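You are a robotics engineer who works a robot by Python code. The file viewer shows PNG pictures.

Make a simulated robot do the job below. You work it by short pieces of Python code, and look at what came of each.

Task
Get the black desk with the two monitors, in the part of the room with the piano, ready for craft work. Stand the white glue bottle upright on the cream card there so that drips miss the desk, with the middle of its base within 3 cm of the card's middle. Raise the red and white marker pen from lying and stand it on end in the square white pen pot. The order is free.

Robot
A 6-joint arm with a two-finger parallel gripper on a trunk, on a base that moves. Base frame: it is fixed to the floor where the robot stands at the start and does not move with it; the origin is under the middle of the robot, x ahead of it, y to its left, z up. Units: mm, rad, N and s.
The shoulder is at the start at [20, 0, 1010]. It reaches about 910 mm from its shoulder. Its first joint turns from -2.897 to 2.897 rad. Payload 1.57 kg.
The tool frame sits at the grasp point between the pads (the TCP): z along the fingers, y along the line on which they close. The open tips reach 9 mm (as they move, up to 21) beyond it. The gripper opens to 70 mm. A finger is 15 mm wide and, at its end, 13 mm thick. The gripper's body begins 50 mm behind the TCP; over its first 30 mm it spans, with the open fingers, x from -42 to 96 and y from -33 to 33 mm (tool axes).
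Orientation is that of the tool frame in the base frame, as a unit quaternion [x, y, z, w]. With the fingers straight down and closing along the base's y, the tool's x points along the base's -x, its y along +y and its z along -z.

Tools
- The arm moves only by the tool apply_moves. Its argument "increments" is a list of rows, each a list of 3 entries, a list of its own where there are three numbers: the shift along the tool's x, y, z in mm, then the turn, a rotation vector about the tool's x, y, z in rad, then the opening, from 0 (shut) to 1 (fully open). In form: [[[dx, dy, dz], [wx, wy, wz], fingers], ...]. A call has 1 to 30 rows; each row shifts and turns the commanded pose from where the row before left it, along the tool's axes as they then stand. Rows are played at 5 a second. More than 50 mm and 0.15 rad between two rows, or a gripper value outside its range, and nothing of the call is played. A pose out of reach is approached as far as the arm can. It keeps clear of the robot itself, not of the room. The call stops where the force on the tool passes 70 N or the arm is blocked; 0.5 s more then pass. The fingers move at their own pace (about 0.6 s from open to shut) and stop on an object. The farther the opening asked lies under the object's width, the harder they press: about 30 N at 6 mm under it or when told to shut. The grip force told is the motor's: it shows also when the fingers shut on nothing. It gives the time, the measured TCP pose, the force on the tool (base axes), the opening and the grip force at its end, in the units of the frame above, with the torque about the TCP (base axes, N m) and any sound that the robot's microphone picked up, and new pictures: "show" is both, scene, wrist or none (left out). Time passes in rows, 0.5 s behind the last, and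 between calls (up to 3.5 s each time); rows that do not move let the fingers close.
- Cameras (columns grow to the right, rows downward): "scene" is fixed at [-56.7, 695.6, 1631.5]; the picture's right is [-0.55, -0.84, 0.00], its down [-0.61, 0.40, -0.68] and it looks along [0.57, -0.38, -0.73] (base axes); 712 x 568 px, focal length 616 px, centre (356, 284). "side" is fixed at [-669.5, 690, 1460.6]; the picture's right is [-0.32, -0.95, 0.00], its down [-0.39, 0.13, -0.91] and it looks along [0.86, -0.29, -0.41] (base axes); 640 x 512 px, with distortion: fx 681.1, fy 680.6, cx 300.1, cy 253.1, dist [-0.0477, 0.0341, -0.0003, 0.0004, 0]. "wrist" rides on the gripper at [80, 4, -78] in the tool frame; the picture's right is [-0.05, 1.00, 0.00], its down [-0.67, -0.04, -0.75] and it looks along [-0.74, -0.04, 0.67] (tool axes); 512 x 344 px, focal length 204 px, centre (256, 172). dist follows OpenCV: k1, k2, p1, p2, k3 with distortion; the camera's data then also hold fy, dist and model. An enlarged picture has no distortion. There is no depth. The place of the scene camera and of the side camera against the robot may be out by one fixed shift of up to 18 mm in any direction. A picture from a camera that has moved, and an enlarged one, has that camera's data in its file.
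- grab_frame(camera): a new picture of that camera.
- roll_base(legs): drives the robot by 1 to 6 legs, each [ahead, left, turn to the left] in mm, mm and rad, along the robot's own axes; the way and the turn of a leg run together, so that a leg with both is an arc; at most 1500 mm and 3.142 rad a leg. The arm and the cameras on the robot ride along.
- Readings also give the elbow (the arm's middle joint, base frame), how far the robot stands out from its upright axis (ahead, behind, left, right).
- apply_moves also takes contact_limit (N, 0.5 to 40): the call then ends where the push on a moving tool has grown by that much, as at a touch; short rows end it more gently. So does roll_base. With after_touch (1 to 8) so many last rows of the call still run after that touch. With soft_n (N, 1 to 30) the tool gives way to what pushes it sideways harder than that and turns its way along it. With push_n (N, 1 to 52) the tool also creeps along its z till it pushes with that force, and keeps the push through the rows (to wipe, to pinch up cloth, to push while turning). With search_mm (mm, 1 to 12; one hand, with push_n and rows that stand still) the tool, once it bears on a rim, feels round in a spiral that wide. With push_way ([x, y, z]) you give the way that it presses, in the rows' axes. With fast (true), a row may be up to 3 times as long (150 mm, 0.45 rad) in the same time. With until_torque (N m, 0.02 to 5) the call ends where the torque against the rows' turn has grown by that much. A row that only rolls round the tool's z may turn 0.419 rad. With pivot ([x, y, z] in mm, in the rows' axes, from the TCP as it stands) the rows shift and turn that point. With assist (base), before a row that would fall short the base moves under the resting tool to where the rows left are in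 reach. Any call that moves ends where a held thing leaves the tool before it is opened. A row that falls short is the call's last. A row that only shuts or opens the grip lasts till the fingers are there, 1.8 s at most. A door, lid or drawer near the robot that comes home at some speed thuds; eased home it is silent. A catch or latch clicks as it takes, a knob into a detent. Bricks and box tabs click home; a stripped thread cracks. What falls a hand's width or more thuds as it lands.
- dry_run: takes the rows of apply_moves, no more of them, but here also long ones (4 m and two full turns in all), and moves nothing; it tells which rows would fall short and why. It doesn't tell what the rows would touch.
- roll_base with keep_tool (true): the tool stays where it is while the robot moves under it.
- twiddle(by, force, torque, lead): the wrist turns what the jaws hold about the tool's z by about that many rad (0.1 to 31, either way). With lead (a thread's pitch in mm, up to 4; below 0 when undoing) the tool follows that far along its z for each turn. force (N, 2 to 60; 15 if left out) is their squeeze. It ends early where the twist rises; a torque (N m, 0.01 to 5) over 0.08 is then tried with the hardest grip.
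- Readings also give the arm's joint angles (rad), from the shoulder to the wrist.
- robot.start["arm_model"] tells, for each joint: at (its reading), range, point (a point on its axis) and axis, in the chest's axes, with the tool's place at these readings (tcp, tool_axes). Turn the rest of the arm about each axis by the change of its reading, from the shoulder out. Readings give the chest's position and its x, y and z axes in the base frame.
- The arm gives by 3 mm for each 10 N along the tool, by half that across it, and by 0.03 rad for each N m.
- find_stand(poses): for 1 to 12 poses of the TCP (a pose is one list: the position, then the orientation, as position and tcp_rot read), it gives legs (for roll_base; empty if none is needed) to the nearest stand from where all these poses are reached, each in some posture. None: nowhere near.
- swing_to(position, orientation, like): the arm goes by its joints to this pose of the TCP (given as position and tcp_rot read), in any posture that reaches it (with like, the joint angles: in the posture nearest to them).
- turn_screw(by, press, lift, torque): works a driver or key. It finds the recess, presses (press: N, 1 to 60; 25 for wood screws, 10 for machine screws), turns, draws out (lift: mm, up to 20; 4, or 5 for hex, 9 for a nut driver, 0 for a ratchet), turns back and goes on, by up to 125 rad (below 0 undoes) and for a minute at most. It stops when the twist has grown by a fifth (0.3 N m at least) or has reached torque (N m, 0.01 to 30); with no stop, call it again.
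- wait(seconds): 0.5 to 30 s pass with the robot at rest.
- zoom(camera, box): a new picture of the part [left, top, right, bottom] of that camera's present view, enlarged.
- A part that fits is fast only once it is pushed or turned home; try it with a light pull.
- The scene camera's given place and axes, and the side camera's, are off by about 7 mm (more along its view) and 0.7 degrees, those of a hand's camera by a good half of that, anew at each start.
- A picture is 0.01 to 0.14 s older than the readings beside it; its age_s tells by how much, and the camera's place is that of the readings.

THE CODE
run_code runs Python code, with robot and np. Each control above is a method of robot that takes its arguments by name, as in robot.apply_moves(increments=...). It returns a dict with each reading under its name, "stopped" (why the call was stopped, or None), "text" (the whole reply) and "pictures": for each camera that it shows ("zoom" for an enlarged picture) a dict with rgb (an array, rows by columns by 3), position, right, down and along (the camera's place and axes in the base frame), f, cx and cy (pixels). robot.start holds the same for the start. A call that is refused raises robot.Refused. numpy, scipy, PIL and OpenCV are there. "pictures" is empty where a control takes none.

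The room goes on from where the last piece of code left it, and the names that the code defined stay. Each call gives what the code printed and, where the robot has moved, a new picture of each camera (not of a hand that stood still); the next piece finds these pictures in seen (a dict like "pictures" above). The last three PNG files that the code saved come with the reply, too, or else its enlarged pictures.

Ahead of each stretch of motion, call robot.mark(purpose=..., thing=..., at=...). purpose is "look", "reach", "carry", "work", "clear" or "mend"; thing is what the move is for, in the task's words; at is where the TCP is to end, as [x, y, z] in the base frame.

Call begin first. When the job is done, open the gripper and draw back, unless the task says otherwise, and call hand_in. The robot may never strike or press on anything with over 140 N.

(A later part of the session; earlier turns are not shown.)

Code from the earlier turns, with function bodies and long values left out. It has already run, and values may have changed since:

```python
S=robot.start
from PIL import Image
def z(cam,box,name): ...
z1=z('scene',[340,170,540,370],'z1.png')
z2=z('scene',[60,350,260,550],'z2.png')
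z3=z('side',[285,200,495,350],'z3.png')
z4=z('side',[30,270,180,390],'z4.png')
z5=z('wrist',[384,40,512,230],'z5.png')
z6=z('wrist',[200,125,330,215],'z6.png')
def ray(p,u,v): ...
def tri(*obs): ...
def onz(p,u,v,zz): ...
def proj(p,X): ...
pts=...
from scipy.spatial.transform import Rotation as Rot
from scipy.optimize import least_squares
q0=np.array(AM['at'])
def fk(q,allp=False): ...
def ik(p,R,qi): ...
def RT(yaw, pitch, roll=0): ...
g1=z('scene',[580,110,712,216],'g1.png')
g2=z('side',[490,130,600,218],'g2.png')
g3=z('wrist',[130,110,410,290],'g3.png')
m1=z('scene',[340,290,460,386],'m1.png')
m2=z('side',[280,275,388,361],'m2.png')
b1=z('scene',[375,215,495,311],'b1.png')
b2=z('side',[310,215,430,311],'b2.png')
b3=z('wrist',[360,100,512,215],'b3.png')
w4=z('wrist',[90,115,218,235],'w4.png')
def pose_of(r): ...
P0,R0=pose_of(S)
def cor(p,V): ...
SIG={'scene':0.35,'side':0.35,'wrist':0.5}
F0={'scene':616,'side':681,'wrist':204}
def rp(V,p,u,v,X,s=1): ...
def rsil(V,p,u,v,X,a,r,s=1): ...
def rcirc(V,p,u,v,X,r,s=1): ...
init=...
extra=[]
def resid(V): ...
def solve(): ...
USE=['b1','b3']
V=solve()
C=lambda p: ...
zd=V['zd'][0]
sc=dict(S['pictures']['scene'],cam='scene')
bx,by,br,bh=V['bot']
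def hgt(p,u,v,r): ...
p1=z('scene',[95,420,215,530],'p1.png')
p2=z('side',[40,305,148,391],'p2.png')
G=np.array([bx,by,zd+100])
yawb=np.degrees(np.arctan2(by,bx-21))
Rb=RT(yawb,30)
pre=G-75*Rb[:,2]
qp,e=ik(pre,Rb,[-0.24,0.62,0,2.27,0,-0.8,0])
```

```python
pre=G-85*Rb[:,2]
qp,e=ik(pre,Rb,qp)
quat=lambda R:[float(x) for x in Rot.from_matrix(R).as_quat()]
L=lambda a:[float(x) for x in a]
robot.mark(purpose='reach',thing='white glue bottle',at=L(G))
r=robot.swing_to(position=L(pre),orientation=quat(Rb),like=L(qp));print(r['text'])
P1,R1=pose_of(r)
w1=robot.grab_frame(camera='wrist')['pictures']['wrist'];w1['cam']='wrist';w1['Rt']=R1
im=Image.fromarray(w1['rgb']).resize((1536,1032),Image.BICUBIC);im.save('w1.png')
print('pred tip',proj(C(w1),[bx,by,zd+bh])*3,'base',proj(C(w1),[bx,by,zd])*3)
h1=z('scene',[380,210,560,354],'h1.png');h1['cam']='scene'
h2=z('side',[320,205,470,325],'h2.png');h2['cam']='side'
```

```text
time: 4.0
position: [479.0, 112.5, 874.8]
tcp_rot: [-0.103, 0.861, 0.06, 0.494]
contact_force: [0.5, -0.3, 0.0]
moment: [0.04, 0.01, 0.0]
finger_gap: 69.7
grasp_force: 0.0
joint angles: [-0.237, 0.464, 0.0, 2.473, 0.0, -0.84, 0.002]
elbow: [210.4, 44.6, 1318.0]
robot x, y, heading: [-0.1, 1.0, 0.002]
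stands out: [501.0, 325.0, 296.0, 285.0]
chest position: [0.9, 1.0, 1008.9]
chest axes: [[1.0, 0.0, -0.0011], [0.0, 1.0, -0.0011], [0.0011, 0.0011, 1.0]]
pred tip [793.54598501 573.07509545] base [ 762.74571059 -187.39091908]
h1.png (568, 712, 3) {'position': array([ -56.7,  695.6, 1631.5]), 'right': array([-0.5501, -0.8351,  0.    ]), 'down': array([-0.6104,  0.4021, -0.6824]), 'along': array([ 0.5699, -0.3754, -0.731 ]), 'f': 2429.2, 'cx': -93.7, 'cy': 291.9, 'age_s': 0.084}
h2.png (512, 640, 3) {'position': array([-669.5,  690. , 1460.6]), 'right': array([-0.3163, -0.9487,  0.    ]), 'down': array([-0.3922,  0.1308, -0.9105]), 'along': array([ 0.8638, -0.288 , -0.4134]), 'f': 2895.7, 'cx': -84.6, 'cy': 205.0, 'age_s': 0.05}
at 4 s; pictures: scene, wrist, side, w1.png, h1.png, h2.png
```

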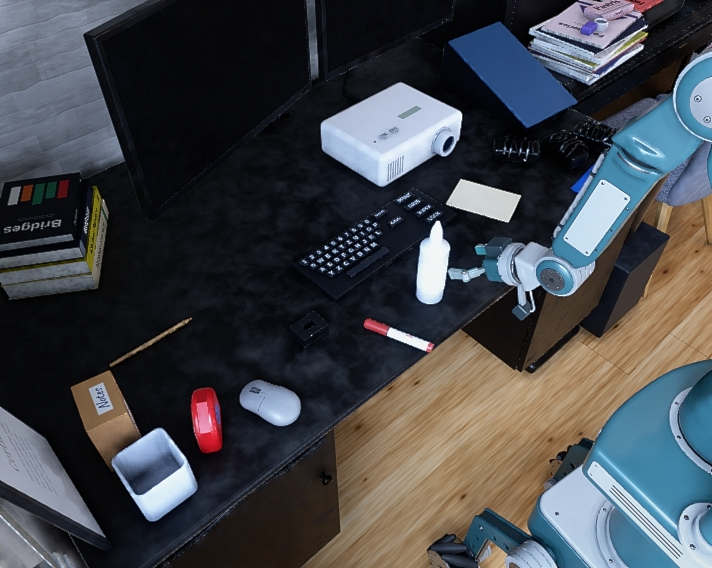

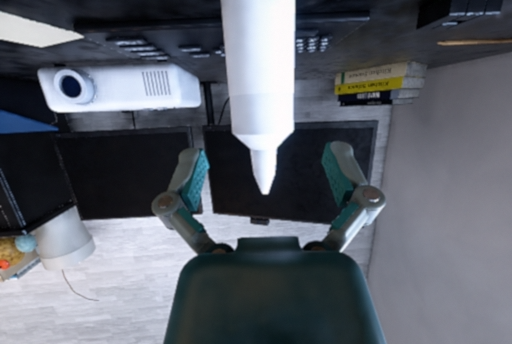

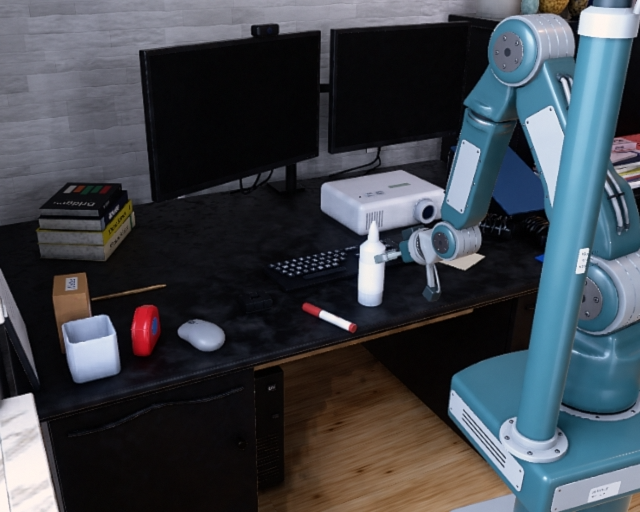

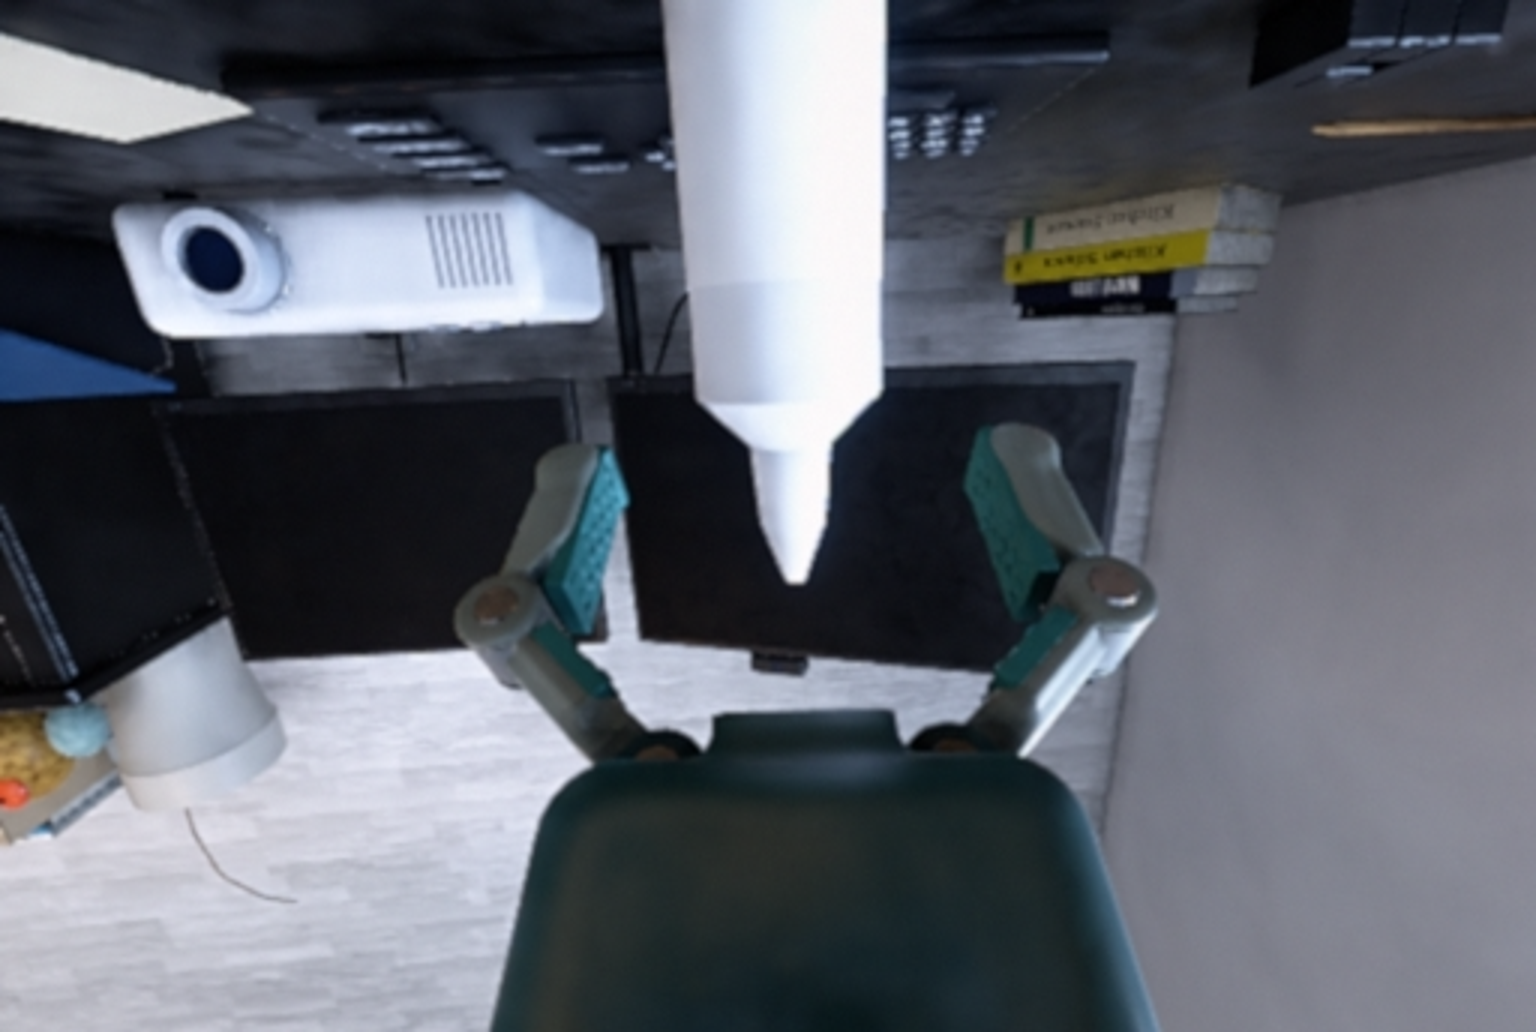

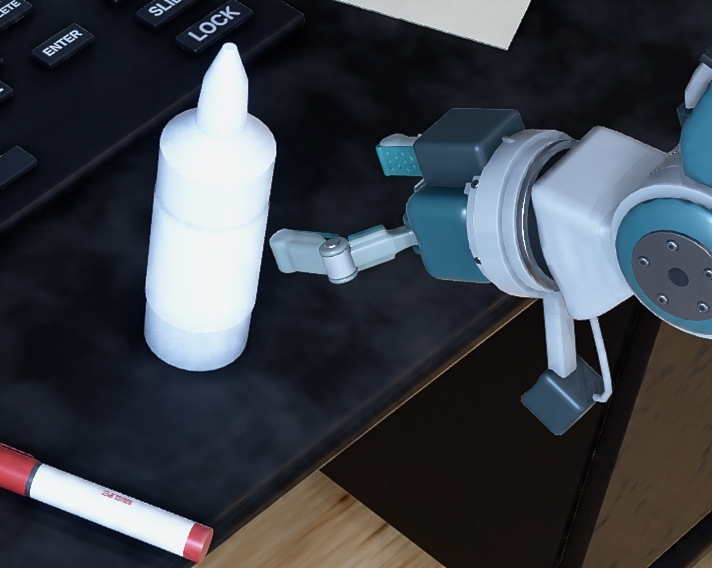

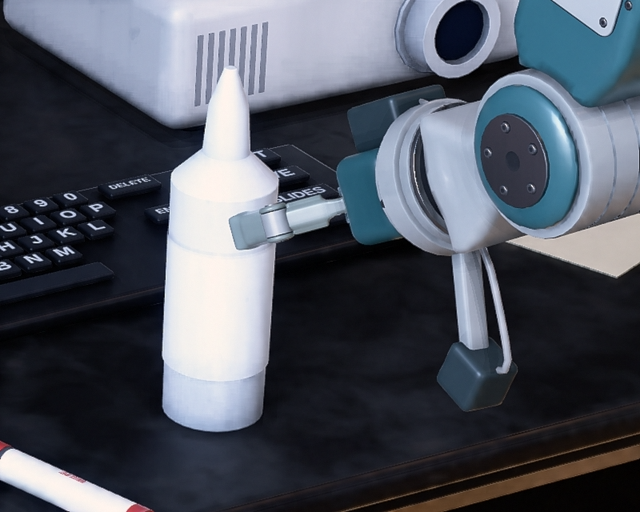

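```python
def up(p,k):
    q=dict(p);q['f']=p['f']*k;q['cx']=p['cx']*k;q['cy']=p['cy']*k;return q
W1=up(w1,3)
def ex1(V):
    zd=V['zd'][0];bx,by,br,bh=V['bot'];B=np.array([bx,by,zd]);Z=np.array([0,0,1.]);r=[]
    r+=list(rp(V,W1,796,584,B+Z*bh))
    for o in[(692,320),(696,395),(882,310),(883,385)]: r+=rsil(V,W1,*o,B,Z,br)
    r+=list(rp(V,W1,254,111,np.r_[V['D'],zd+.6],1.5))+list(rp(V,W1,126,143,np.r_[V['A'],zd+.6],1.5))
    px,py,pz=V['pin'];ax,ay,az=V['pad']
    r+=list(rp(V,h1,333,243,P1+R1@[-px,py,pz],2))
    r+=list(rp(V,h1,376,147,P1+R1@[-ax,-ay,az],2.5))+list(rp(V,h1,385,175,P1+R1@[ax,-ay,az],2.5))
    r+=list(rp(V,h2,273,206,P1+R1@[-px,py,pz],2.5))
    return r
extra.append(ex1);V=solve()
zd=V['zd'][0];bx,by,br,bh=V['bot']
print('grasp in tool',R1.T@(np.array([bx,by,zd+100])-P1))
```

```text
scene [-4.16  4.78  7.95  4.04 -7.53 -6.56] +- [4.  3.8 4.5 2.3 2.8 2.3]
side [ 5.04 -3.48 -6.12 -0.88  2.83  6.37] +- [4.2 3.9 4.6 2.  2.8 2.8]
wrist [ 3.8  -4.51 -2.69 -5.26  3.15 -0.15] +- [0.6 0.3 0.8 1.9 2.7 1.9]
shift [1.71 2.67 2.61] +- [4.4 4.3 4.8]
zd [736.89] +- [1.1]
bot [548.05 130.05  26.68 189.45] +- [0.8 0.4 0.2 0.9]
A [ 798.88 -163.93] +- [1.8 1.4]
B [ 671.84 -239.59] +- [1.4 1.3]
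C [ 618.14 -149.54] +- [1.2 1. ]
D [745.59 -75.26] +- [1.6 1.1]
pin [  9.37  45.58 -29.24] +- [0.6 0.4 0.8]
mk [434.82 215.02   0.51   8.18   8.48] +- [1.1 0.9 0.  0.2 0.5]
b1 [ 659.46 -475.13] +- [2.  2.3]
b2 [ 600. -350.] +- [1. 1.]
b3 [ 552.55 -372.13] +- [1.5 1.8]
pad [ 7.37 35.51  8.29] +- [0.3 0.4 0.7]
b4 [ 588.6  -496.17] +- [1.7 2.3]
cost 22.581135808759065 142 big []
grasp in tool [-3.20947368  0.64293305 80.63158927]
at 4 s; pictures: none, as the robot has not moved
```

```python
from scipy.spatial.transform import Slerp
def rows_from(P,R,poses):
    out=[]
    for p,Rn,g in poses:
        out.append([L(R.T@(np.array(p)-P)),L(Rot.from_matrix(R.T@Rn).as_rotvec()),float(g)]);P,R=np.array(p,float),Rn
    return out
def ease(n): 
    s=np.linspace(0,1,n+1)[1:];return s*s*(3-2*s)
G=np.array([bx,by,zd+100])
robot.mark(purpose='reach',thing='white glue bottle',at=L(G))
ps=[(P1+(G-P1)*s,R1,1.0) for s in ease(7)]+[(G,R1,1.0),(G,R1,0.84),(G,R1,49/70),(G,R1,49/70)]
r=robot.apply_moves(increments=rows_from(P1,R1,ps));print(r['text'])
h3=z('scene',[380,210,560,354],'h3.png');h3['cam']='scene'
h4=z('side',[320,205,470,325],'h4.png');h4['cam']='side'
```

```text
time: 6.8
position: [549.1, 128.5, 839.8]
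tcp_rot: [-0.102, 0.86, 0.059, 0.497]
contact_force: [1.0, 0.8, 1.8]
mean force: [-0.03, 0.18, 0.91]
moment: [-0.02, -0.12, 0.04]
finger_gap: 52.8
grasp_force: 17.1
joint angles: [-0.236, 0.658, 0.0, 2.231, -0.003, -0.798, 0.003]
elbow: [265.5, 59.1, 1270.1]
joints allow a turn about the tool's z of: [2.967, -2.967]
robot x, y, heading: [-0.1, 1.0, 0.002]
stands out: [575.0, 325.0, 296.0, 285.0]
chest position: [1.1, 1.1, 1008.9]
chest axes: [[1.0, 0.0, -0.0012], [0.0, 1.0, -0.0012], [0.0012, 0.0012, 1.0]]
h3.png (568, 712, 3) {'position': array([ -56.7,  695.6, 1631.5]), 'right': array([-0.5501, -0.8351,  0.    ]), 'down': array([-0.6104,  0.4021, -0.6824]), 'along': array([ 0.5699, -0.3754, -0.731 ]), 'f': 2429.2, 'cx': -93.7, 'cy': 291.9, 'age_s': 0.052}
h4.png (512, 640, 3) {'position': array([-669.5,  690. , 1460.6]), 'right': array([-0.3163, -0.9487,  0.    ]), 'down': array([-0.3922,  0.1308, -0.9105]), 'along': array([ 0.8638, -0.288 , -0.4134]), 'f': 2895.7, 'cx': -84.6, 'cy': 205.0, 'age_s': 0.085}
at 7 s; pictures: scene, wrist, side, h3.png, h4.png
```

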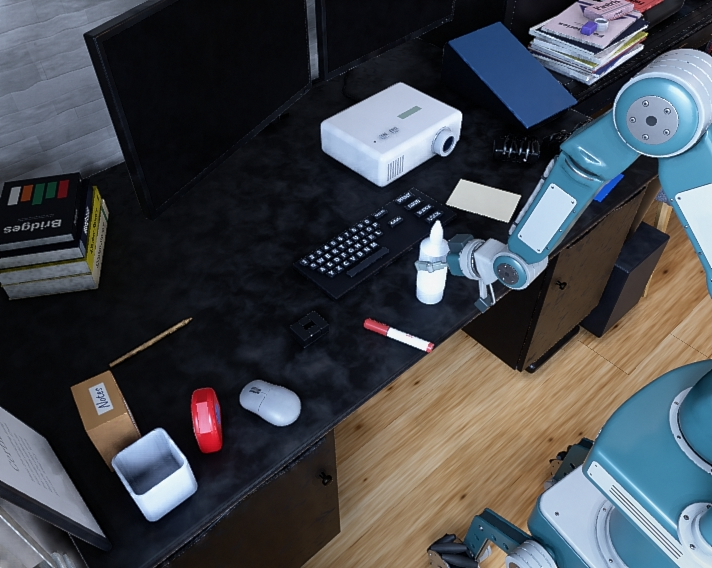

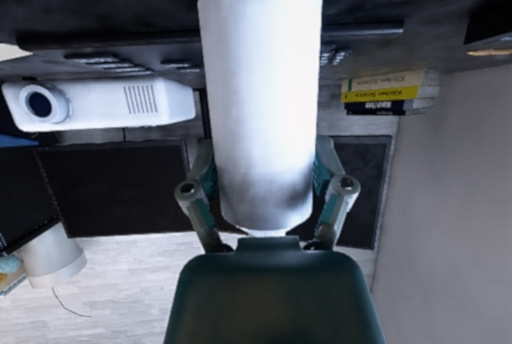

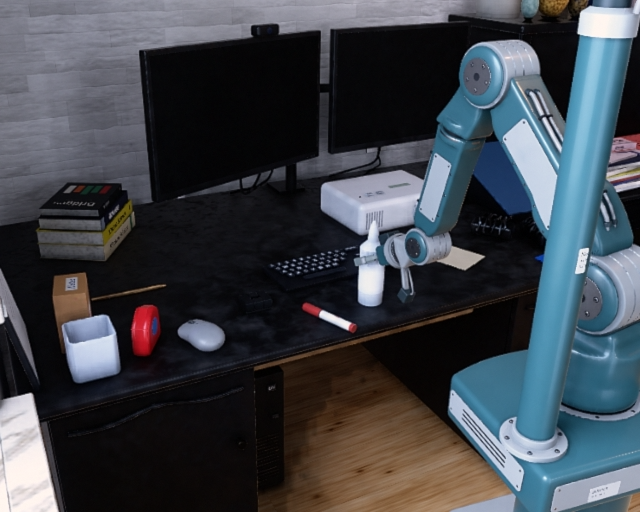

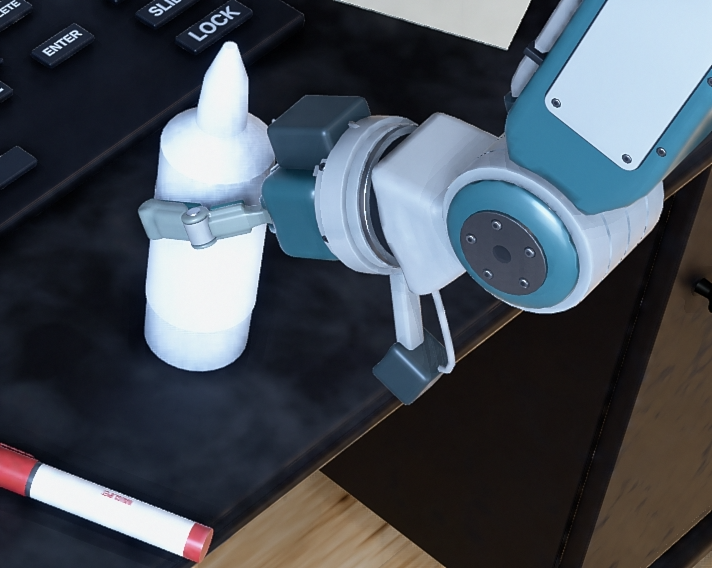

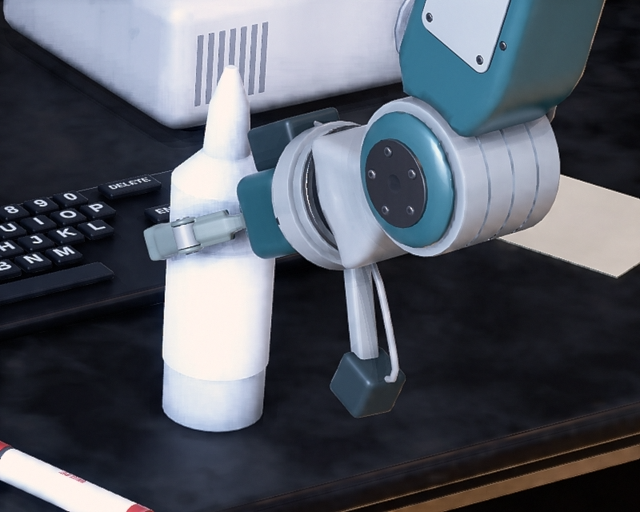

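```python
P2,R2=pose_of(r); GB=49/70
card=np.mean([V[k] for k in 'ABCD'],0);print('card',card,'projector',onz(C(sc),383,187,zd),onz(C(sc),445,160,zd),'clip',onz(C(sc),495,160,zd))
yawc=np.degrees(np.arctan2(card[1],card[0]-21))
Rz=lambda d:Rot.from_rotvec([0,0,np.radians(d)]).as_matrix()
base_tool=R2.T@(np.array([bx,by,zd])-P2)
Rc=Rz(yawc-yawb)@R2
Pc=np.r_[card,zd+0.6]-Rc@base_tool;print('place TCP',Pc)
def bez(cp,s):
    cp=[np.array(c,float) for c in cp]
    while len(cp)>1: cp=[a*(1-s)+b*s for a,b in zip(cp,cp[1:])]
    return cp[0]
Zv=np.array([0,0,1.]);E=Pc+Zv*10
ps=[]
for s in ease(18):
    p=bez([P2,P2+Zv*75,P2+Zv*75,E+Zv*65,E+Zv*65,E],s);u=bez([[0],[0],[0],[1],[1],[1]],s)[0]
    ps.append((p,Rz((yawc-yawb)*u)@R2,GB))
ps+=[ps[-1]]*2
rows=rows_from(P2,R2,ps);print([round(np.linalg.norm(x[0])) for x in rows])
d=robot.dry_run(increments=rows);print(d['text'])
```

```text
card [ 708.61159494 -157.07808947] projector [879.4   7.2 736.9] [ 880.7 -182.8  736.9] clip [ 810.8 -285.1  736.9]
place TCP [ 708.86137189 -158.93379365  840.4       ]
[3, 9, 12, 14, 16, 23, 34, 44, 50, 50, 44, 34, 23, 15, 12, 10, 8, 3, 0, 0]
every row is in reach
at 7 s; pictures: scene, wrist, side
```

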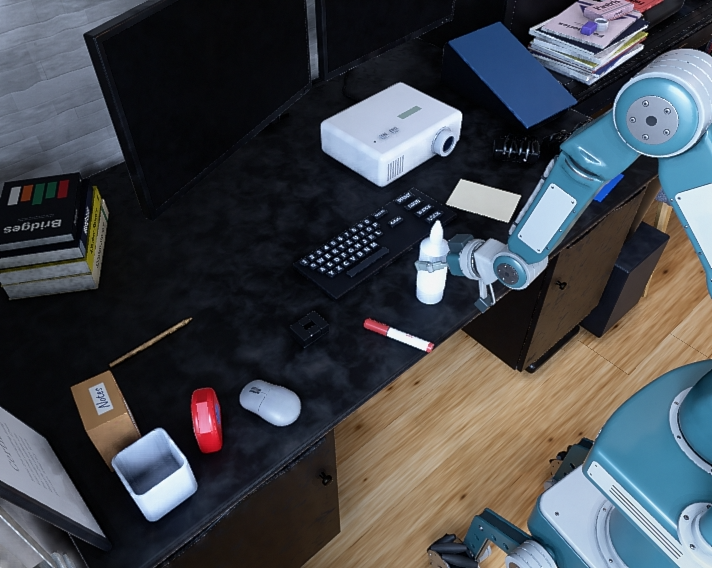

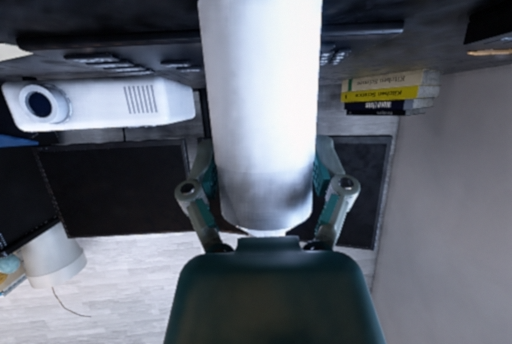

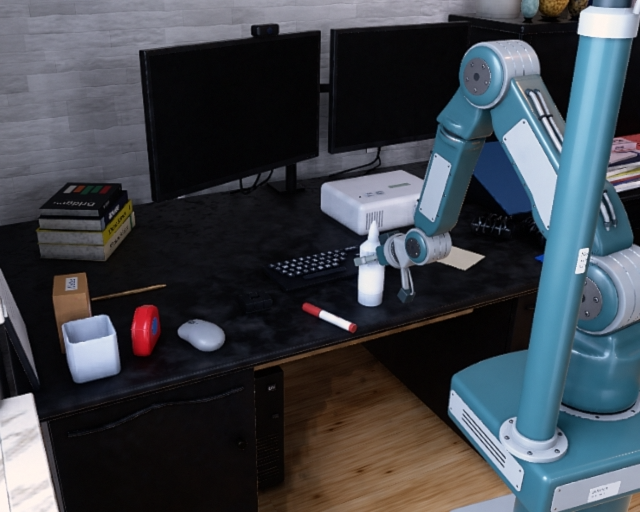

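```python
ps=[]
for s in ease(20):
    p=bez([P2,P2+Zv*75,P2+Zv*75,E+Zv*65,E+Zv*65,E],s);u=bez([[0],[0],[0],[1],[1],[1]],s)[0]
    ps.append((p,Rz((yawc-yawb)*u)@R2,GB))
ps+=[ps[-1]]*2
robot.mark(purpose='carry',thing='white glue bottle',at=L(Pc))
r=robot.apply_moves(increments=rows_from(P2,R2,ps));print(r['text'])
h5=z('scene',[430,115,570,230],'h5.png');h5['cam']='scene'
h6=z('side',[390,165,530,277],'h6.png');h6['cam']='side'
```

```text
time: 12.1
position: [710.4, -158.3, 849.8]
tcp_rot: [0.095, 0.861, -0.058, 0.496]
contact_force: [0.8, 0.1, -1.7]
mean force: [-0.25, -0.15, -2.0]
moment: [-0.02, 0.02, 0.01]
finger_gap: 52.8
grasp_force: 17.4
joint angles: [0.227, 0.869, 0.0, 1.648, -0.007, -0.422, 0.0]
elbow: [311.2, -69.8, 1216.6]
joints allow a turn about the tool's z of: [2.967, -2.967]
robot x, y, heading: [-0.1, 1.0, 0.002]
stands out: [736.0, 324.0, 295.0, 285.0]
chest position: [2.1, -0.0, 1008.7]
chest axes: [[1.0, 0.0, -0.0018], [0.0, 1.0, -0.0001], [0.0018, 0.0001, 1.0]]
h5.png (568, 712, 3) {'position': array([ -56.7,  695.6, 1631.5]), 'right': array([-0.5501, -0.8351,  0.    ]), 'down': array([-0.6104,  0.4021, -0.6824]), 'along': array([ 0.5699, -0.3754, -0.731 ]), 'f': 3041.8, 'cx': -355.2, 'cy': 834.7, 'age_s': 0.08}
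h6.png (512, 640, 3) {'position': array([-669.5,  690. , 1460.6]), 'right': array([-0.3163, -0.9487,  0.    ]), 'down': array([-0.3922,  0.1308, -0.9105]), 'along': array([ 0.8638, -0.288 , -0.4134]), 'f': 3087.8, 'cx': -408.0, 'cy': 402.2, 'age_s': 0.045}
at 12 s; pictures: scene, wrist, side, h5.png, h6.png
```

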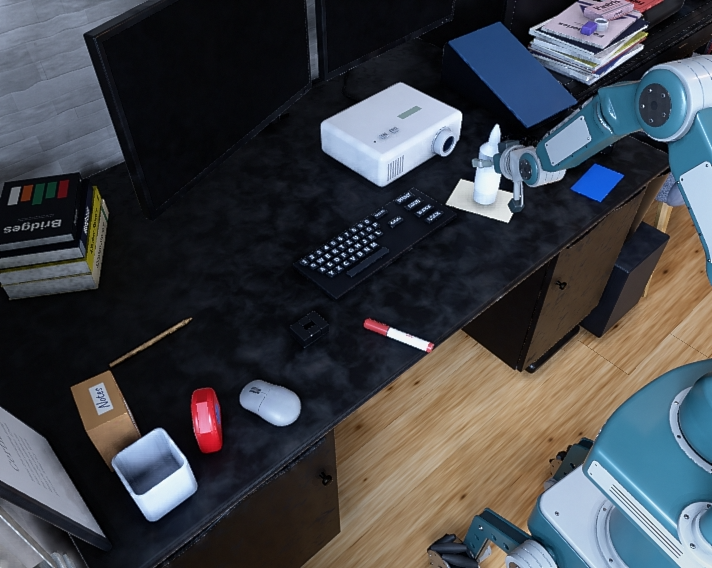

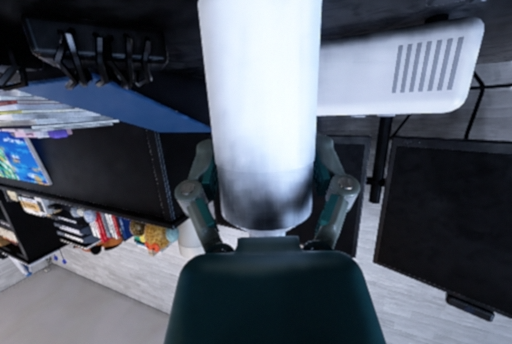

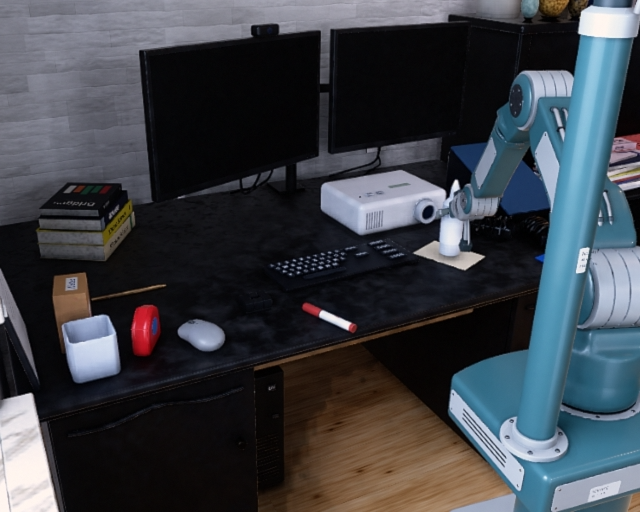

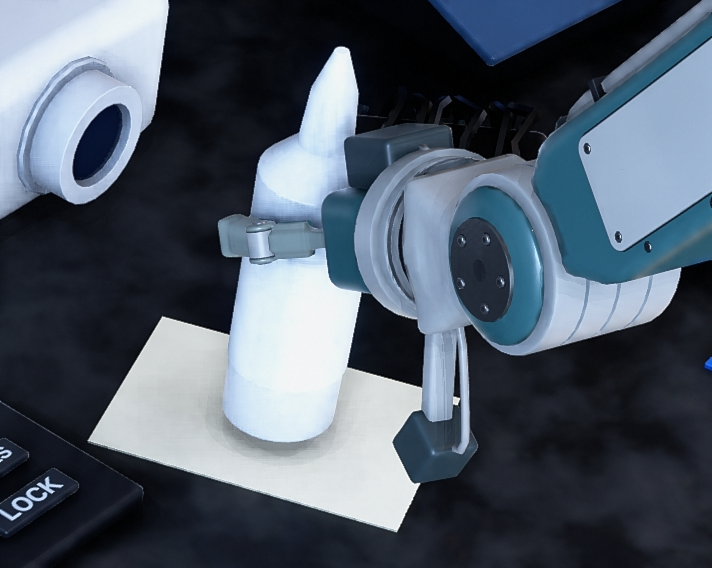

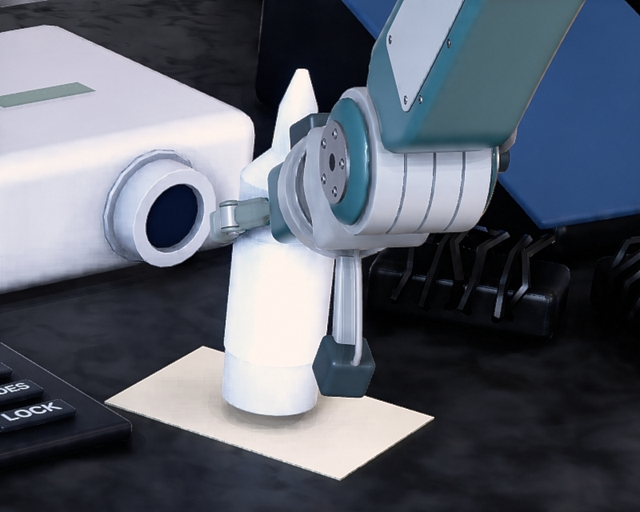

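```python
P3,R3=pose_of(r)
print('tip',tri((C(h5),341,50),(C(h6),302,70)))
ps=[(P3-Zv*d,R3,GB) for d in (3,6,8,9.5,11,12.5,14)]
r=robot.apply_moves(increments=rows_from(P3,R3,ps),contact_limit=3);print(r['text'])
```

```text
tip (array([ 708.8, -155.8,  935.9]), [0.6, 0.6])
time: 13.7
position: [710.5, -156.9, 840.1]
tcp_rot: [0.095, 0.861, -0.057, 0.496]
contact_force: [0.2, -0.6, -1.7]
moment: [0.01, -0.05, -0.01]
finger_gap: 52.8
grasp_force: 17.1
joint angles: [0.225, 0.887, 0.0, 1.646, -0.003, -0.438, -0.002]
elbow: [317.6, -66.8, 1209.8]
joints allow a turn about the tool's z of: [2.967, -2.967]
robot x, y, heading: [-0.1, 1.0, 0.002]
stands out: [735.0, 324.0, 295.0, 285.0]
chest position: [2.0, 0.1, 1008.7]
chest axes: [[1.0, 0.0, -0.0017], [0.0, 1.0, -0.0001], [0.0017, 0.0001, 1.0]]
stopped in row 6: the force on the tool changed by as much as was asked; the commanded pose now lies on the row's line, as far along as the tool got
at 14 s; pictures: scene, wrist, side
```

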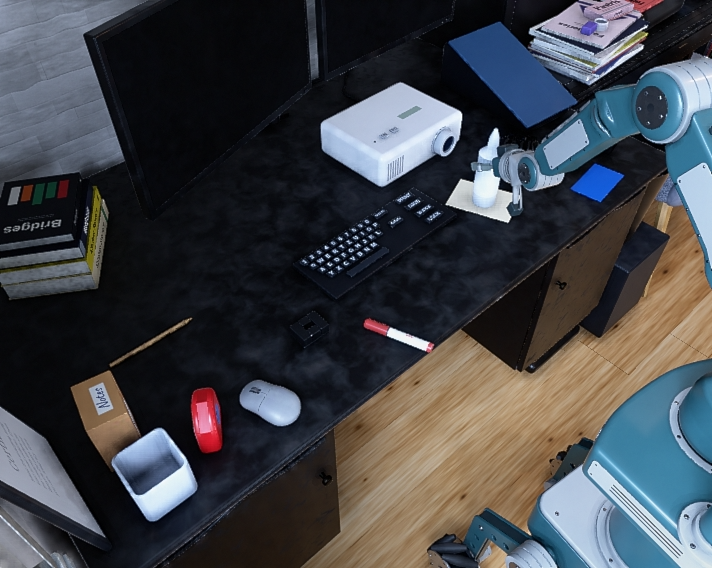

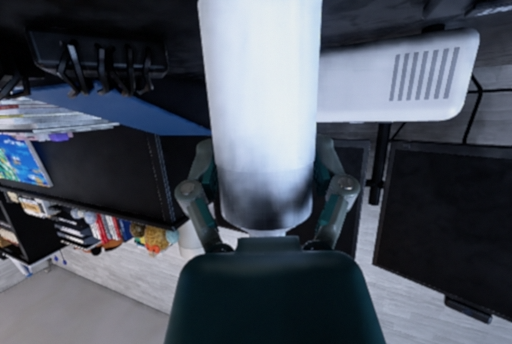

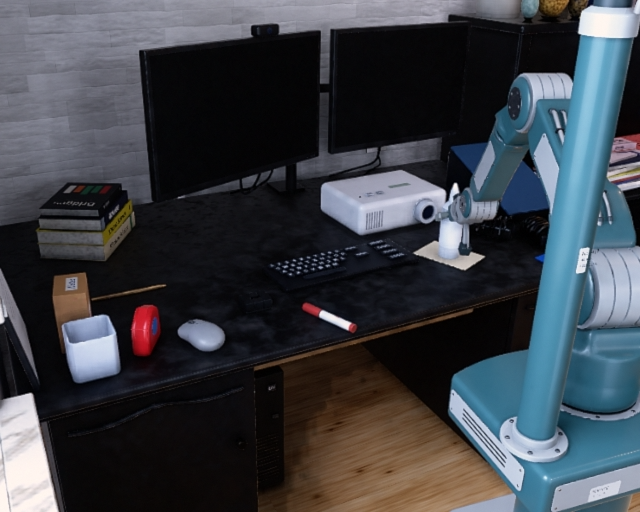

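```python
P4,R4=pose_of(r);q4=np.array(r['joint angles'])
def gam(p,name,g=0.5): Image.fromarray((255*(p['rgb']/255.)**g).astype('uint8')).save(name)
k1=robot.zoom(camera='scene',box=[270,245,420,365])['pictures']['zoom'];k1['cam']='scene';gam(k1,'k1.png')
k2=robot.zoom(camera='side',box=[225,240,365,352])['pictures']['zoom'];k2['cam']='side';gam(k2,'k2.png')
mx,my,ma,mr,cr=V['mk'];a=np.array([np.cos(ma),np.sin(ma),0]);M=np.array([mx,my,zd+8.6])
ce=onz(C(m1),147,198,zd+8.7);print('len',(ce-M)@a,(onz(C(m2),140,186,zd+8.7)-M)@a,'ring',(onz(C(m1),288,246,zd+8.7)-M)@a,ma)
for th in (30,33,36):
    Rm=RT(np.degrees(ma),90+th);K=M+a*112
    hz=20.5*np.cos(np.radians(th))+7.5*np.sin(np.radians(th))+2
    Gm=K-Rm[:,2]*(hz-8.6)/np.cos(np.radians(th))
    for off in (np.zeros(3),Zv*70,Zv*70-Rm[:,2]*0-a*20):
        q,e=ik(Gm+off,Rm,[-.49,1.2,0,.9,0,1.5,0]);print(th,(Gm+off).round(),q.round(2),round(e,2))
print('box',[onz(C(z2),*u,862) for u in [(103,105),(215,58),(265,178),(148,233)]])
for aa,bb in [((222,312),(140,236)),((354,224),(328,193)),((433,312),(368,270)),((295,416),(177,317))]:
    print('rim',tri((C(z2),*aa),(C(z4),*bb)))
```

```text
len 135.54511971544292 136.5823764885592 ring 87.16862883092516 0.5095990432466679
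30 [540. 274. 760.] [-0.49  1.27  0.    0.85 -0.01  1.55 -0.02] 0.0
30 [540. 274. 830.] [-0.49  1.15  0.    0.89 -0.01  1.63 -0.02] 0.0
30 [523. 264. 830.] [-0.49  1.08  0.    1.04 -0.01  1.55 -0.02] 0.0
33 [541. 274. 760.] [-0.49  1.33  0.    0.75 -0.01  1.64 -0.02] 0.0
33 [541. 274. 830.] [-0.49  1.2   0.    0.8  -0.01  1.71 -0.02] 0.0
33 [523. 265. 830.] [-0.49  1.12  0.    0.97 -0.01  1.63 -0.02] 0.0
36 [542. 275. 760.] [-0.49  1.39  0.    0.64 -0.01  1.74 -0.02] 0.0
36 [542. 275. 830.] [-0.49  1.26  0.    0.71 -0.01  1.81 -0.02] 0.0
36 [524. 265. 830.] [-0.49  1.16  0.    0.9  -0.01  1.71 -0.02] 0.0
box [array([618.7, 774.6, 862. ]), array([615.1, 715.2, 862. ]), array([527.1, 718.4, 862. ]), array([529.2, 778.1, 862. ])]
rim (array([495.6, 767.1, 818.2]), [2.5, 2.5])
rim (array([504.3, 689.7, 820.9]), [0.0, 0.0])
rim (array([434.5, 676.3, 819.4]), [1.3, 1.3])
rim (array([420.9, 754.2, 819.2]), [1.2, 1.2])
at 14 s; pictures: k1.png, k2.png
```

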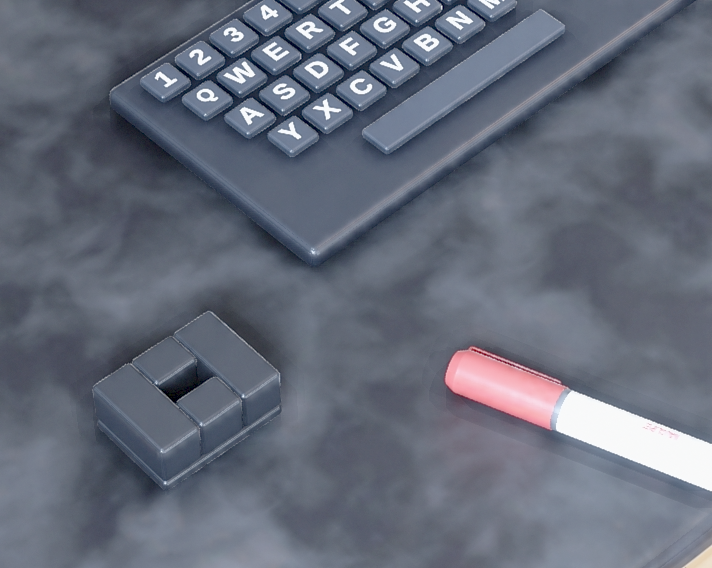

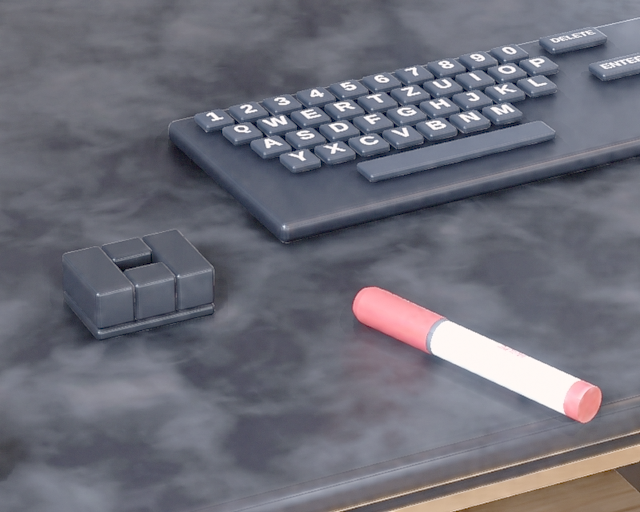

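```python
print('holder',tri((C(k1),210,312),(C(k2),178,230)),tri((C(k1),281,374),(C(k2),214,268)),'kb',tri((C(k1),315,254),(C(k2),285,228)))
th=33;Rm=RT(np.degrees(ma),90+th);K=M+a*113
Gm=K-Rm[:,2]*(20.5*np.cos(np.radians(th))+7.5*np.sin(np.radians(th))+2-8.6)/np.cos(np.radians(th))
prem=Gm+Zv*65-a*5
qm,e=ik(prem,Rm,[-.49,1.2,0,.9,0,1.5,0]);print(prem,qm.round(2))
back=P4-R4[:,2]*95+Zv*10
qb,e=ik(back,R4,q4);print(back,qb.round(2))
for s in np.linspace(0,1,11):
    p,R,js=fk(qb+(qm-qb)*s,True)
    fp=[p+R@[0,y,zz] for y in(-52,52) for zz in(12,-30)]
    print(round(s,1),p.round(),'cam',(p+R@[100,0,-65]).round(),'wrist',js[5].round(),'finger-bottle',round(min(np.hypot(*(f[:2]-card)) for f in fp)-27))
```

```text
holder (array([619.1, 352.9, 762.7]), [0.2, 0.2]) (array([575.4, 347.1, 763.6]), [0.5, 0.5]) kb (array([633.8, 294.6, 747. ]), [0.3, 0.3])
[537.42276181 272.35936524 825.16992688] [-0.49  1.19  0.    0.84 -0.01  1.69 -0.02]
[ 630.35703439 -138.61545731  897.72121965] [ 0.22  0.63  0.    1.98  0.   -0.51 -0.01]
0.0 [ 630. -139.  898.] cam [ 527. -115.  844.] wrist [ 469. -102.  993.] finger-bottle 60
0.1 [652. -97. 871.] cam [539. -80. 835.] wrist [506. -74. 992.] finger-bottle 29
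0.2 [665. -52. 848.] cam [547. -44. 830.] wrist [539. -42. 991.] finger-bottle 39
0.3 [670.  -6. 828.] cam [551.  -6. 830.] wrist [569.  -5. 990.] finger-bottle 77
0.4 [667.  40. 813.] cam [550.  31. 834.] wrist [593.  35. 989.] finger-bottle 122
0.5 [658.  85. 802.] cam [546.  68. 842.] wrist [613.  79. 988.] finger-bottle 168
0.6 [642. 128. 797.] cam [540. 105. 854.] wrist [628. 126. 987.] finger-bottle 213
0.7 [621. 168. 797.] cam [531. 141. 870.] wrist [637. 174. 987.] finger-bottle 258
0.8 [596. 206. 801.] cam [520. 177. 889.] wrist [640. 224. 986.] finger-bottle 301
0.9 [568. 241. 811.] cam [508. 213. 911.] wrist [637. 274. 986.] finger-bottle 343
1.0 [537. 272. 825.] cam [495. 249. 934.] wrist [628. 323. 985.] finger-bottle 383
at 14 s; pictures: none, as the robot has not moved
```

```python
back=P4-R4[:,2]*100+Zv*30
Pd=P4-Zv*0.5
ps=[(Pd,R4,GB),(Pd,R4,0.85),(Pd,R4,1.0),(Pd,R4,1.0)]+[(bez([Pd,Pd-R4[:,2]*50,back],s),R4,1.0) for s in ease(7)]
robot.mark(purpose='clear',thing='white glue bottle',at=L(back))
r=robot.apply_moves(increments=rows_from(P4,R4,ps),show='scene');print(r['text'])
ok=r['stopped'] is None and np.linalg.norm(np.array(r['position'])-back)<8
if ok:
    robot.mark(purpose='reach',thing='red and white marker pen',at=L(Gm))
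    r=robot.swing_to(position=L(prem),orientation=quat(Rm),like=L(qm));print(r['text'])
    P5,R5=pose_of(r)
    w5=robot.zoom(camera='wrist',box=[128,0,400,183])['pictures']['zoom'];w5['cam']='wrist';w5['Rt']=R5
    print('pred tail',proj(C(w5),M),'ring',proj(C(w5),M+a*87),'cap end',proj(C(w5),M+a*136))
    h7=robot.zoom(camera='scene',box=[430,115,570,230])['pictures']['zoom'];h7['cam']='scene'
    h8=robot.zoom(camera='scene',box=[320,240,460,360])['pictures']['zoom'];h8['cam']='scene'
```

```text
time: 16.9
position: [625.7, -138.1, 921.1]
tcp_rot: [0.095, 0.862, -0.057, 0.495]
contact_force: [-1.0, 0.6, 0.1]
moment: [-0.03, -0.03, 0.01]
finger_gap: 70.0
grasp_force: 0.0
joint angles: [0.225, 0.565, 0.0, 1.991, -0.002, -0.461, -0.003]
elbow: [241.7, -47.9, 1295.0]
joints allow a turn about the tool's z of: [2.967, -2.967]
robot x, y, heading: [-0.1, 1.0, 0.002]
stands out: [648.0, 324.0, 295.0, 285.0]
chest position: [1.7, 0.2, 1008.7]
chest axes: [[1.0, 0.0, -0.0014], [0.0, 1.0, -0.0003], [0.0014, 0.0003, 1.0]]
time: 21.4
position: [537.8, 271.0, 825.2]
tcp_rot: [-0.241, 0.928, -0.072, -0.276]
contact_force: [-0.6, 0.6, 0.2]
moment: [-0.03, 0.03, -0.02]
finger_gap: 70.0
grasp_force: 0.1
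joint angles: [-0.487, 1.178, 0.0, 0.853, -0.01, 1.686, -0.019]
elbow: [327.9, 159.2, 1113.3]
robot x, y, heading: [-0.1, 1.0, 0.002]
stands out: [694.0, 325.0, 383.0, 285.0]
chest position: [1.8, 2.3, 1008.5]
chest axes: [[1.0, 0.0, -0.0017], [0.0, 1.0, -0.002], [0.0017, 0.002, 1.0]]
pred tail [238.99545691   1.05986277] ring [248.29474959 213.32327305] cap end [252.61317691 311.89465268]
at 21 s; pictures: scene, wrist, side, 042_zoom.png, 043_zoom.png, 044_zoom.png
```

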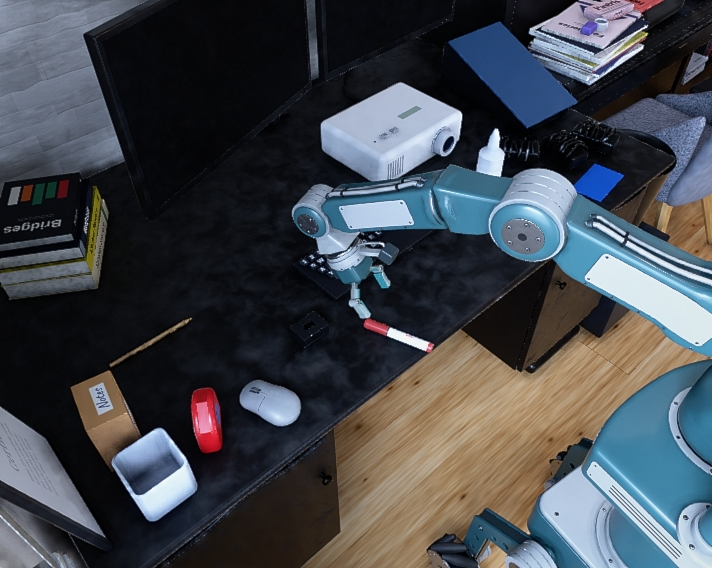

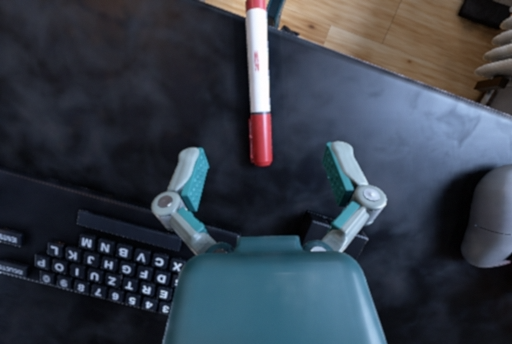

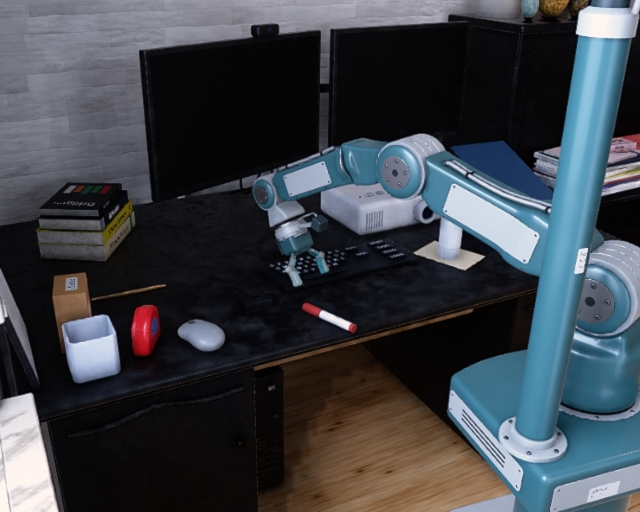

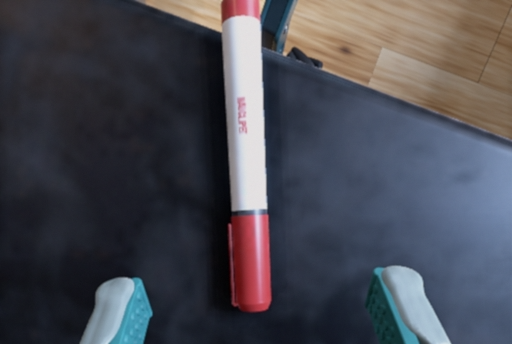

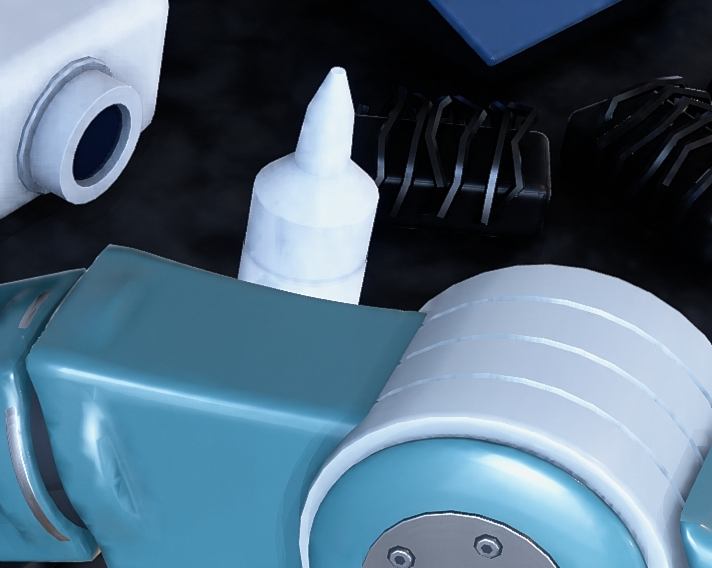

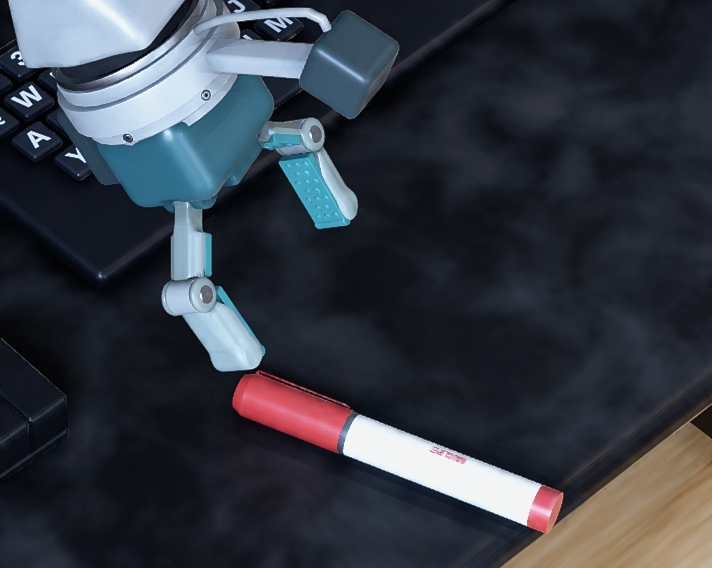

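```python
init['mk2']=[87.]
def ex2(V):
    zd=V['zd'][0];mx,my,ma,mr,cr=V['mk'];a=np.array([np.cos(ma),np.sin(ma),0]);M=np.array([mx,my,zd+mr+0.4]);r=[]
    for o in[(222,30),(261,30),(231,205),(267,205)]: r+=rsil(V,w5,*o,M,a,mr)
    for o in[(270,280)]: r+=rsil(V,w5,*o,M,a,cr)
    s=V['mk2'][0]
    r+=list(rp(V,w5,249.5,213,M+a*s+Zv*mr*0.97-a*0,1.5))
    r+=list(rp(V,m1,288,246,M+a*s,6))
    px,py,pz=V['pin'];ax,ay,az=V['pad']
    r+=list(rp(V,h8,207,295,P5+R5@[px,py,pz],2))+list(rp(V,h8,315,134,P5+R5@[px,-py,pz],2))
    r+=list(rp(V,h8,318,228,P5+R5@[-ax,-ay,az],2.5))+list(rp(V,h8,349,224,P5+R5@[ax,-ay,az],2.5))
    return r
extra.append(ex2);V=solve()
zd=V['zd'][0];mx,my,ma,mr,cr=V['mk'];a=np.array([np.cos(ma),np.sin(ma),0]);M=np.array([mx,my,zd+8.7])
print('marker in tool',R5.T@(M-P5),R5.T@a, 'cap end',(onz(C(w5),254,311,zd+9)-M)@a,(onz(C(m1),147,198,zd+8.7)-M)@a)
```

```text
scene [-4.6   4.68  7.83  3.74 -7.88 -6.  ] +- [4.1 3.8 4.5 2.1 2.7 2. ]
side [ 5.73 -3.76 -6.61 -1.07  2.11  6.63] +- [4.2 3.9 4.6 1.9 2.6 2.6]
wrist [ 3.62 -4.68 -2.67 -5.45  2.65 -1.38] +- [0.6 0.3 0.6 1.9 2.4 1.5]
shift [2.05 1.84 1.67] +- [4.3 4.1 4.7]
zd [737.79] +- [0.9]
bot [547.76 129.98  26.65 188.76] +- [0.5 0.3 0.2 0.7]
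A [ 798.29 -163.36] +- [1.7 1.3]
B [ 671.44 -238.98] +- [1.4 1.2]
C [ 617.77 -149.1 ] +- [1.1 1. ]
D [744.97 -74.85] +- [1.4 1. ]
pin [  9.08  45.61 -29.19] +- [0.6 0.4 0.7]
mk [434.2  215.11   0.51   8.33   8.69] +- [0.7 0.5 0.  0.2 0.4]
b1 [ 659.27 -474.09] +- [2.  2.2]
b2 [ 600. -350.] +- [1. 1.]
b3 [ 552.46 -371.35] +- [1.5 1.7]
pad [ 7.38 35.43  8.1 ] +- [0.3 0.3 0.6]
b4 [ 588.55 -495.11] +- [1.7 2.2]
mk2 [87.79] +- [1.1]
cost 24.813122589065664 159 big []
marker in tool [ 55.53832636   1.64708345 130.2455878 ] [-0.8373783   0.00252118 -0.54661799] cap end 135.97509160508378 135.42780061031948
at 21 s; pictures: none, as the robot has not moved
```

```python
K=M+a*113
Gm=K-R5[:,2]*(23.6-8.7)/(-R5[2,2])-R5[:,1]*1.0;print(Gm)
robot.mark(purpose='reach',thing='red and white marker pen',at=L(Gm))
E=Gm+Zv*1.0
ps=[(P5+(E-P5)*s,R5,1-min(1,s*1.3)*(1-36/70)) for s in ease(8)];ps+=[ps[-1]]*2
r=robot.apply_moves(increments=rows_from(P5,R5,ps));print(r['text'])
P6,R6=pose_of(r)
w6=robot.zoom(camera='wrist',box=[180,90,350,204])['pictures']['zoom'];w6['cam']='wrist';w6['Rt']=R6
h9=robot.zoom(camera='scene',box=[325,270,445,366])['pictures']['zoom'];h9['cam']='scene'
h10=robot.zoom(camera='side',box=[265,255,373,341])['pictures']['zoom'];h10['cam']='side'
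```

```text
[541.75414678 274.22631128 761.39261761]
time: 23.5
position: [542.2, 275.3, 761.6]
tcp_rot: [-0.24, 0.928, -0.07, -0.276]
contact_force: [0.0, -0.4, -0.2]
mean force: [-0.06, 0.08, 0.29]
moment: [-0.03, 0.0, -0.01]
finger_gap: 35.9
grasp_force: 0.0
joint angles: [-0.487, 1.319, 0.0, 0.752, -0.009, 1.649, -0.019]
elbow: [339.0, 171.9, 1064.9]
joints allow a turn about the tool's z of: [2.967, -2.967]
robot x, y, heading: [-0.1, 1.0, 0.002]
stands out: [699.0, 325.0, 385.0, 285.0]
chest position: [1.8, 2.3, 1008.5]
chest axes: [[1.0, 0.0, -0.0018], [0.0, 1.0, -0.0021], [0.0018, 0.0021, 1.0]]
at 24 s; pictures: scene, wrist, side, 047_zoom.png, 048_zoom.png, 049_zoom.png
```

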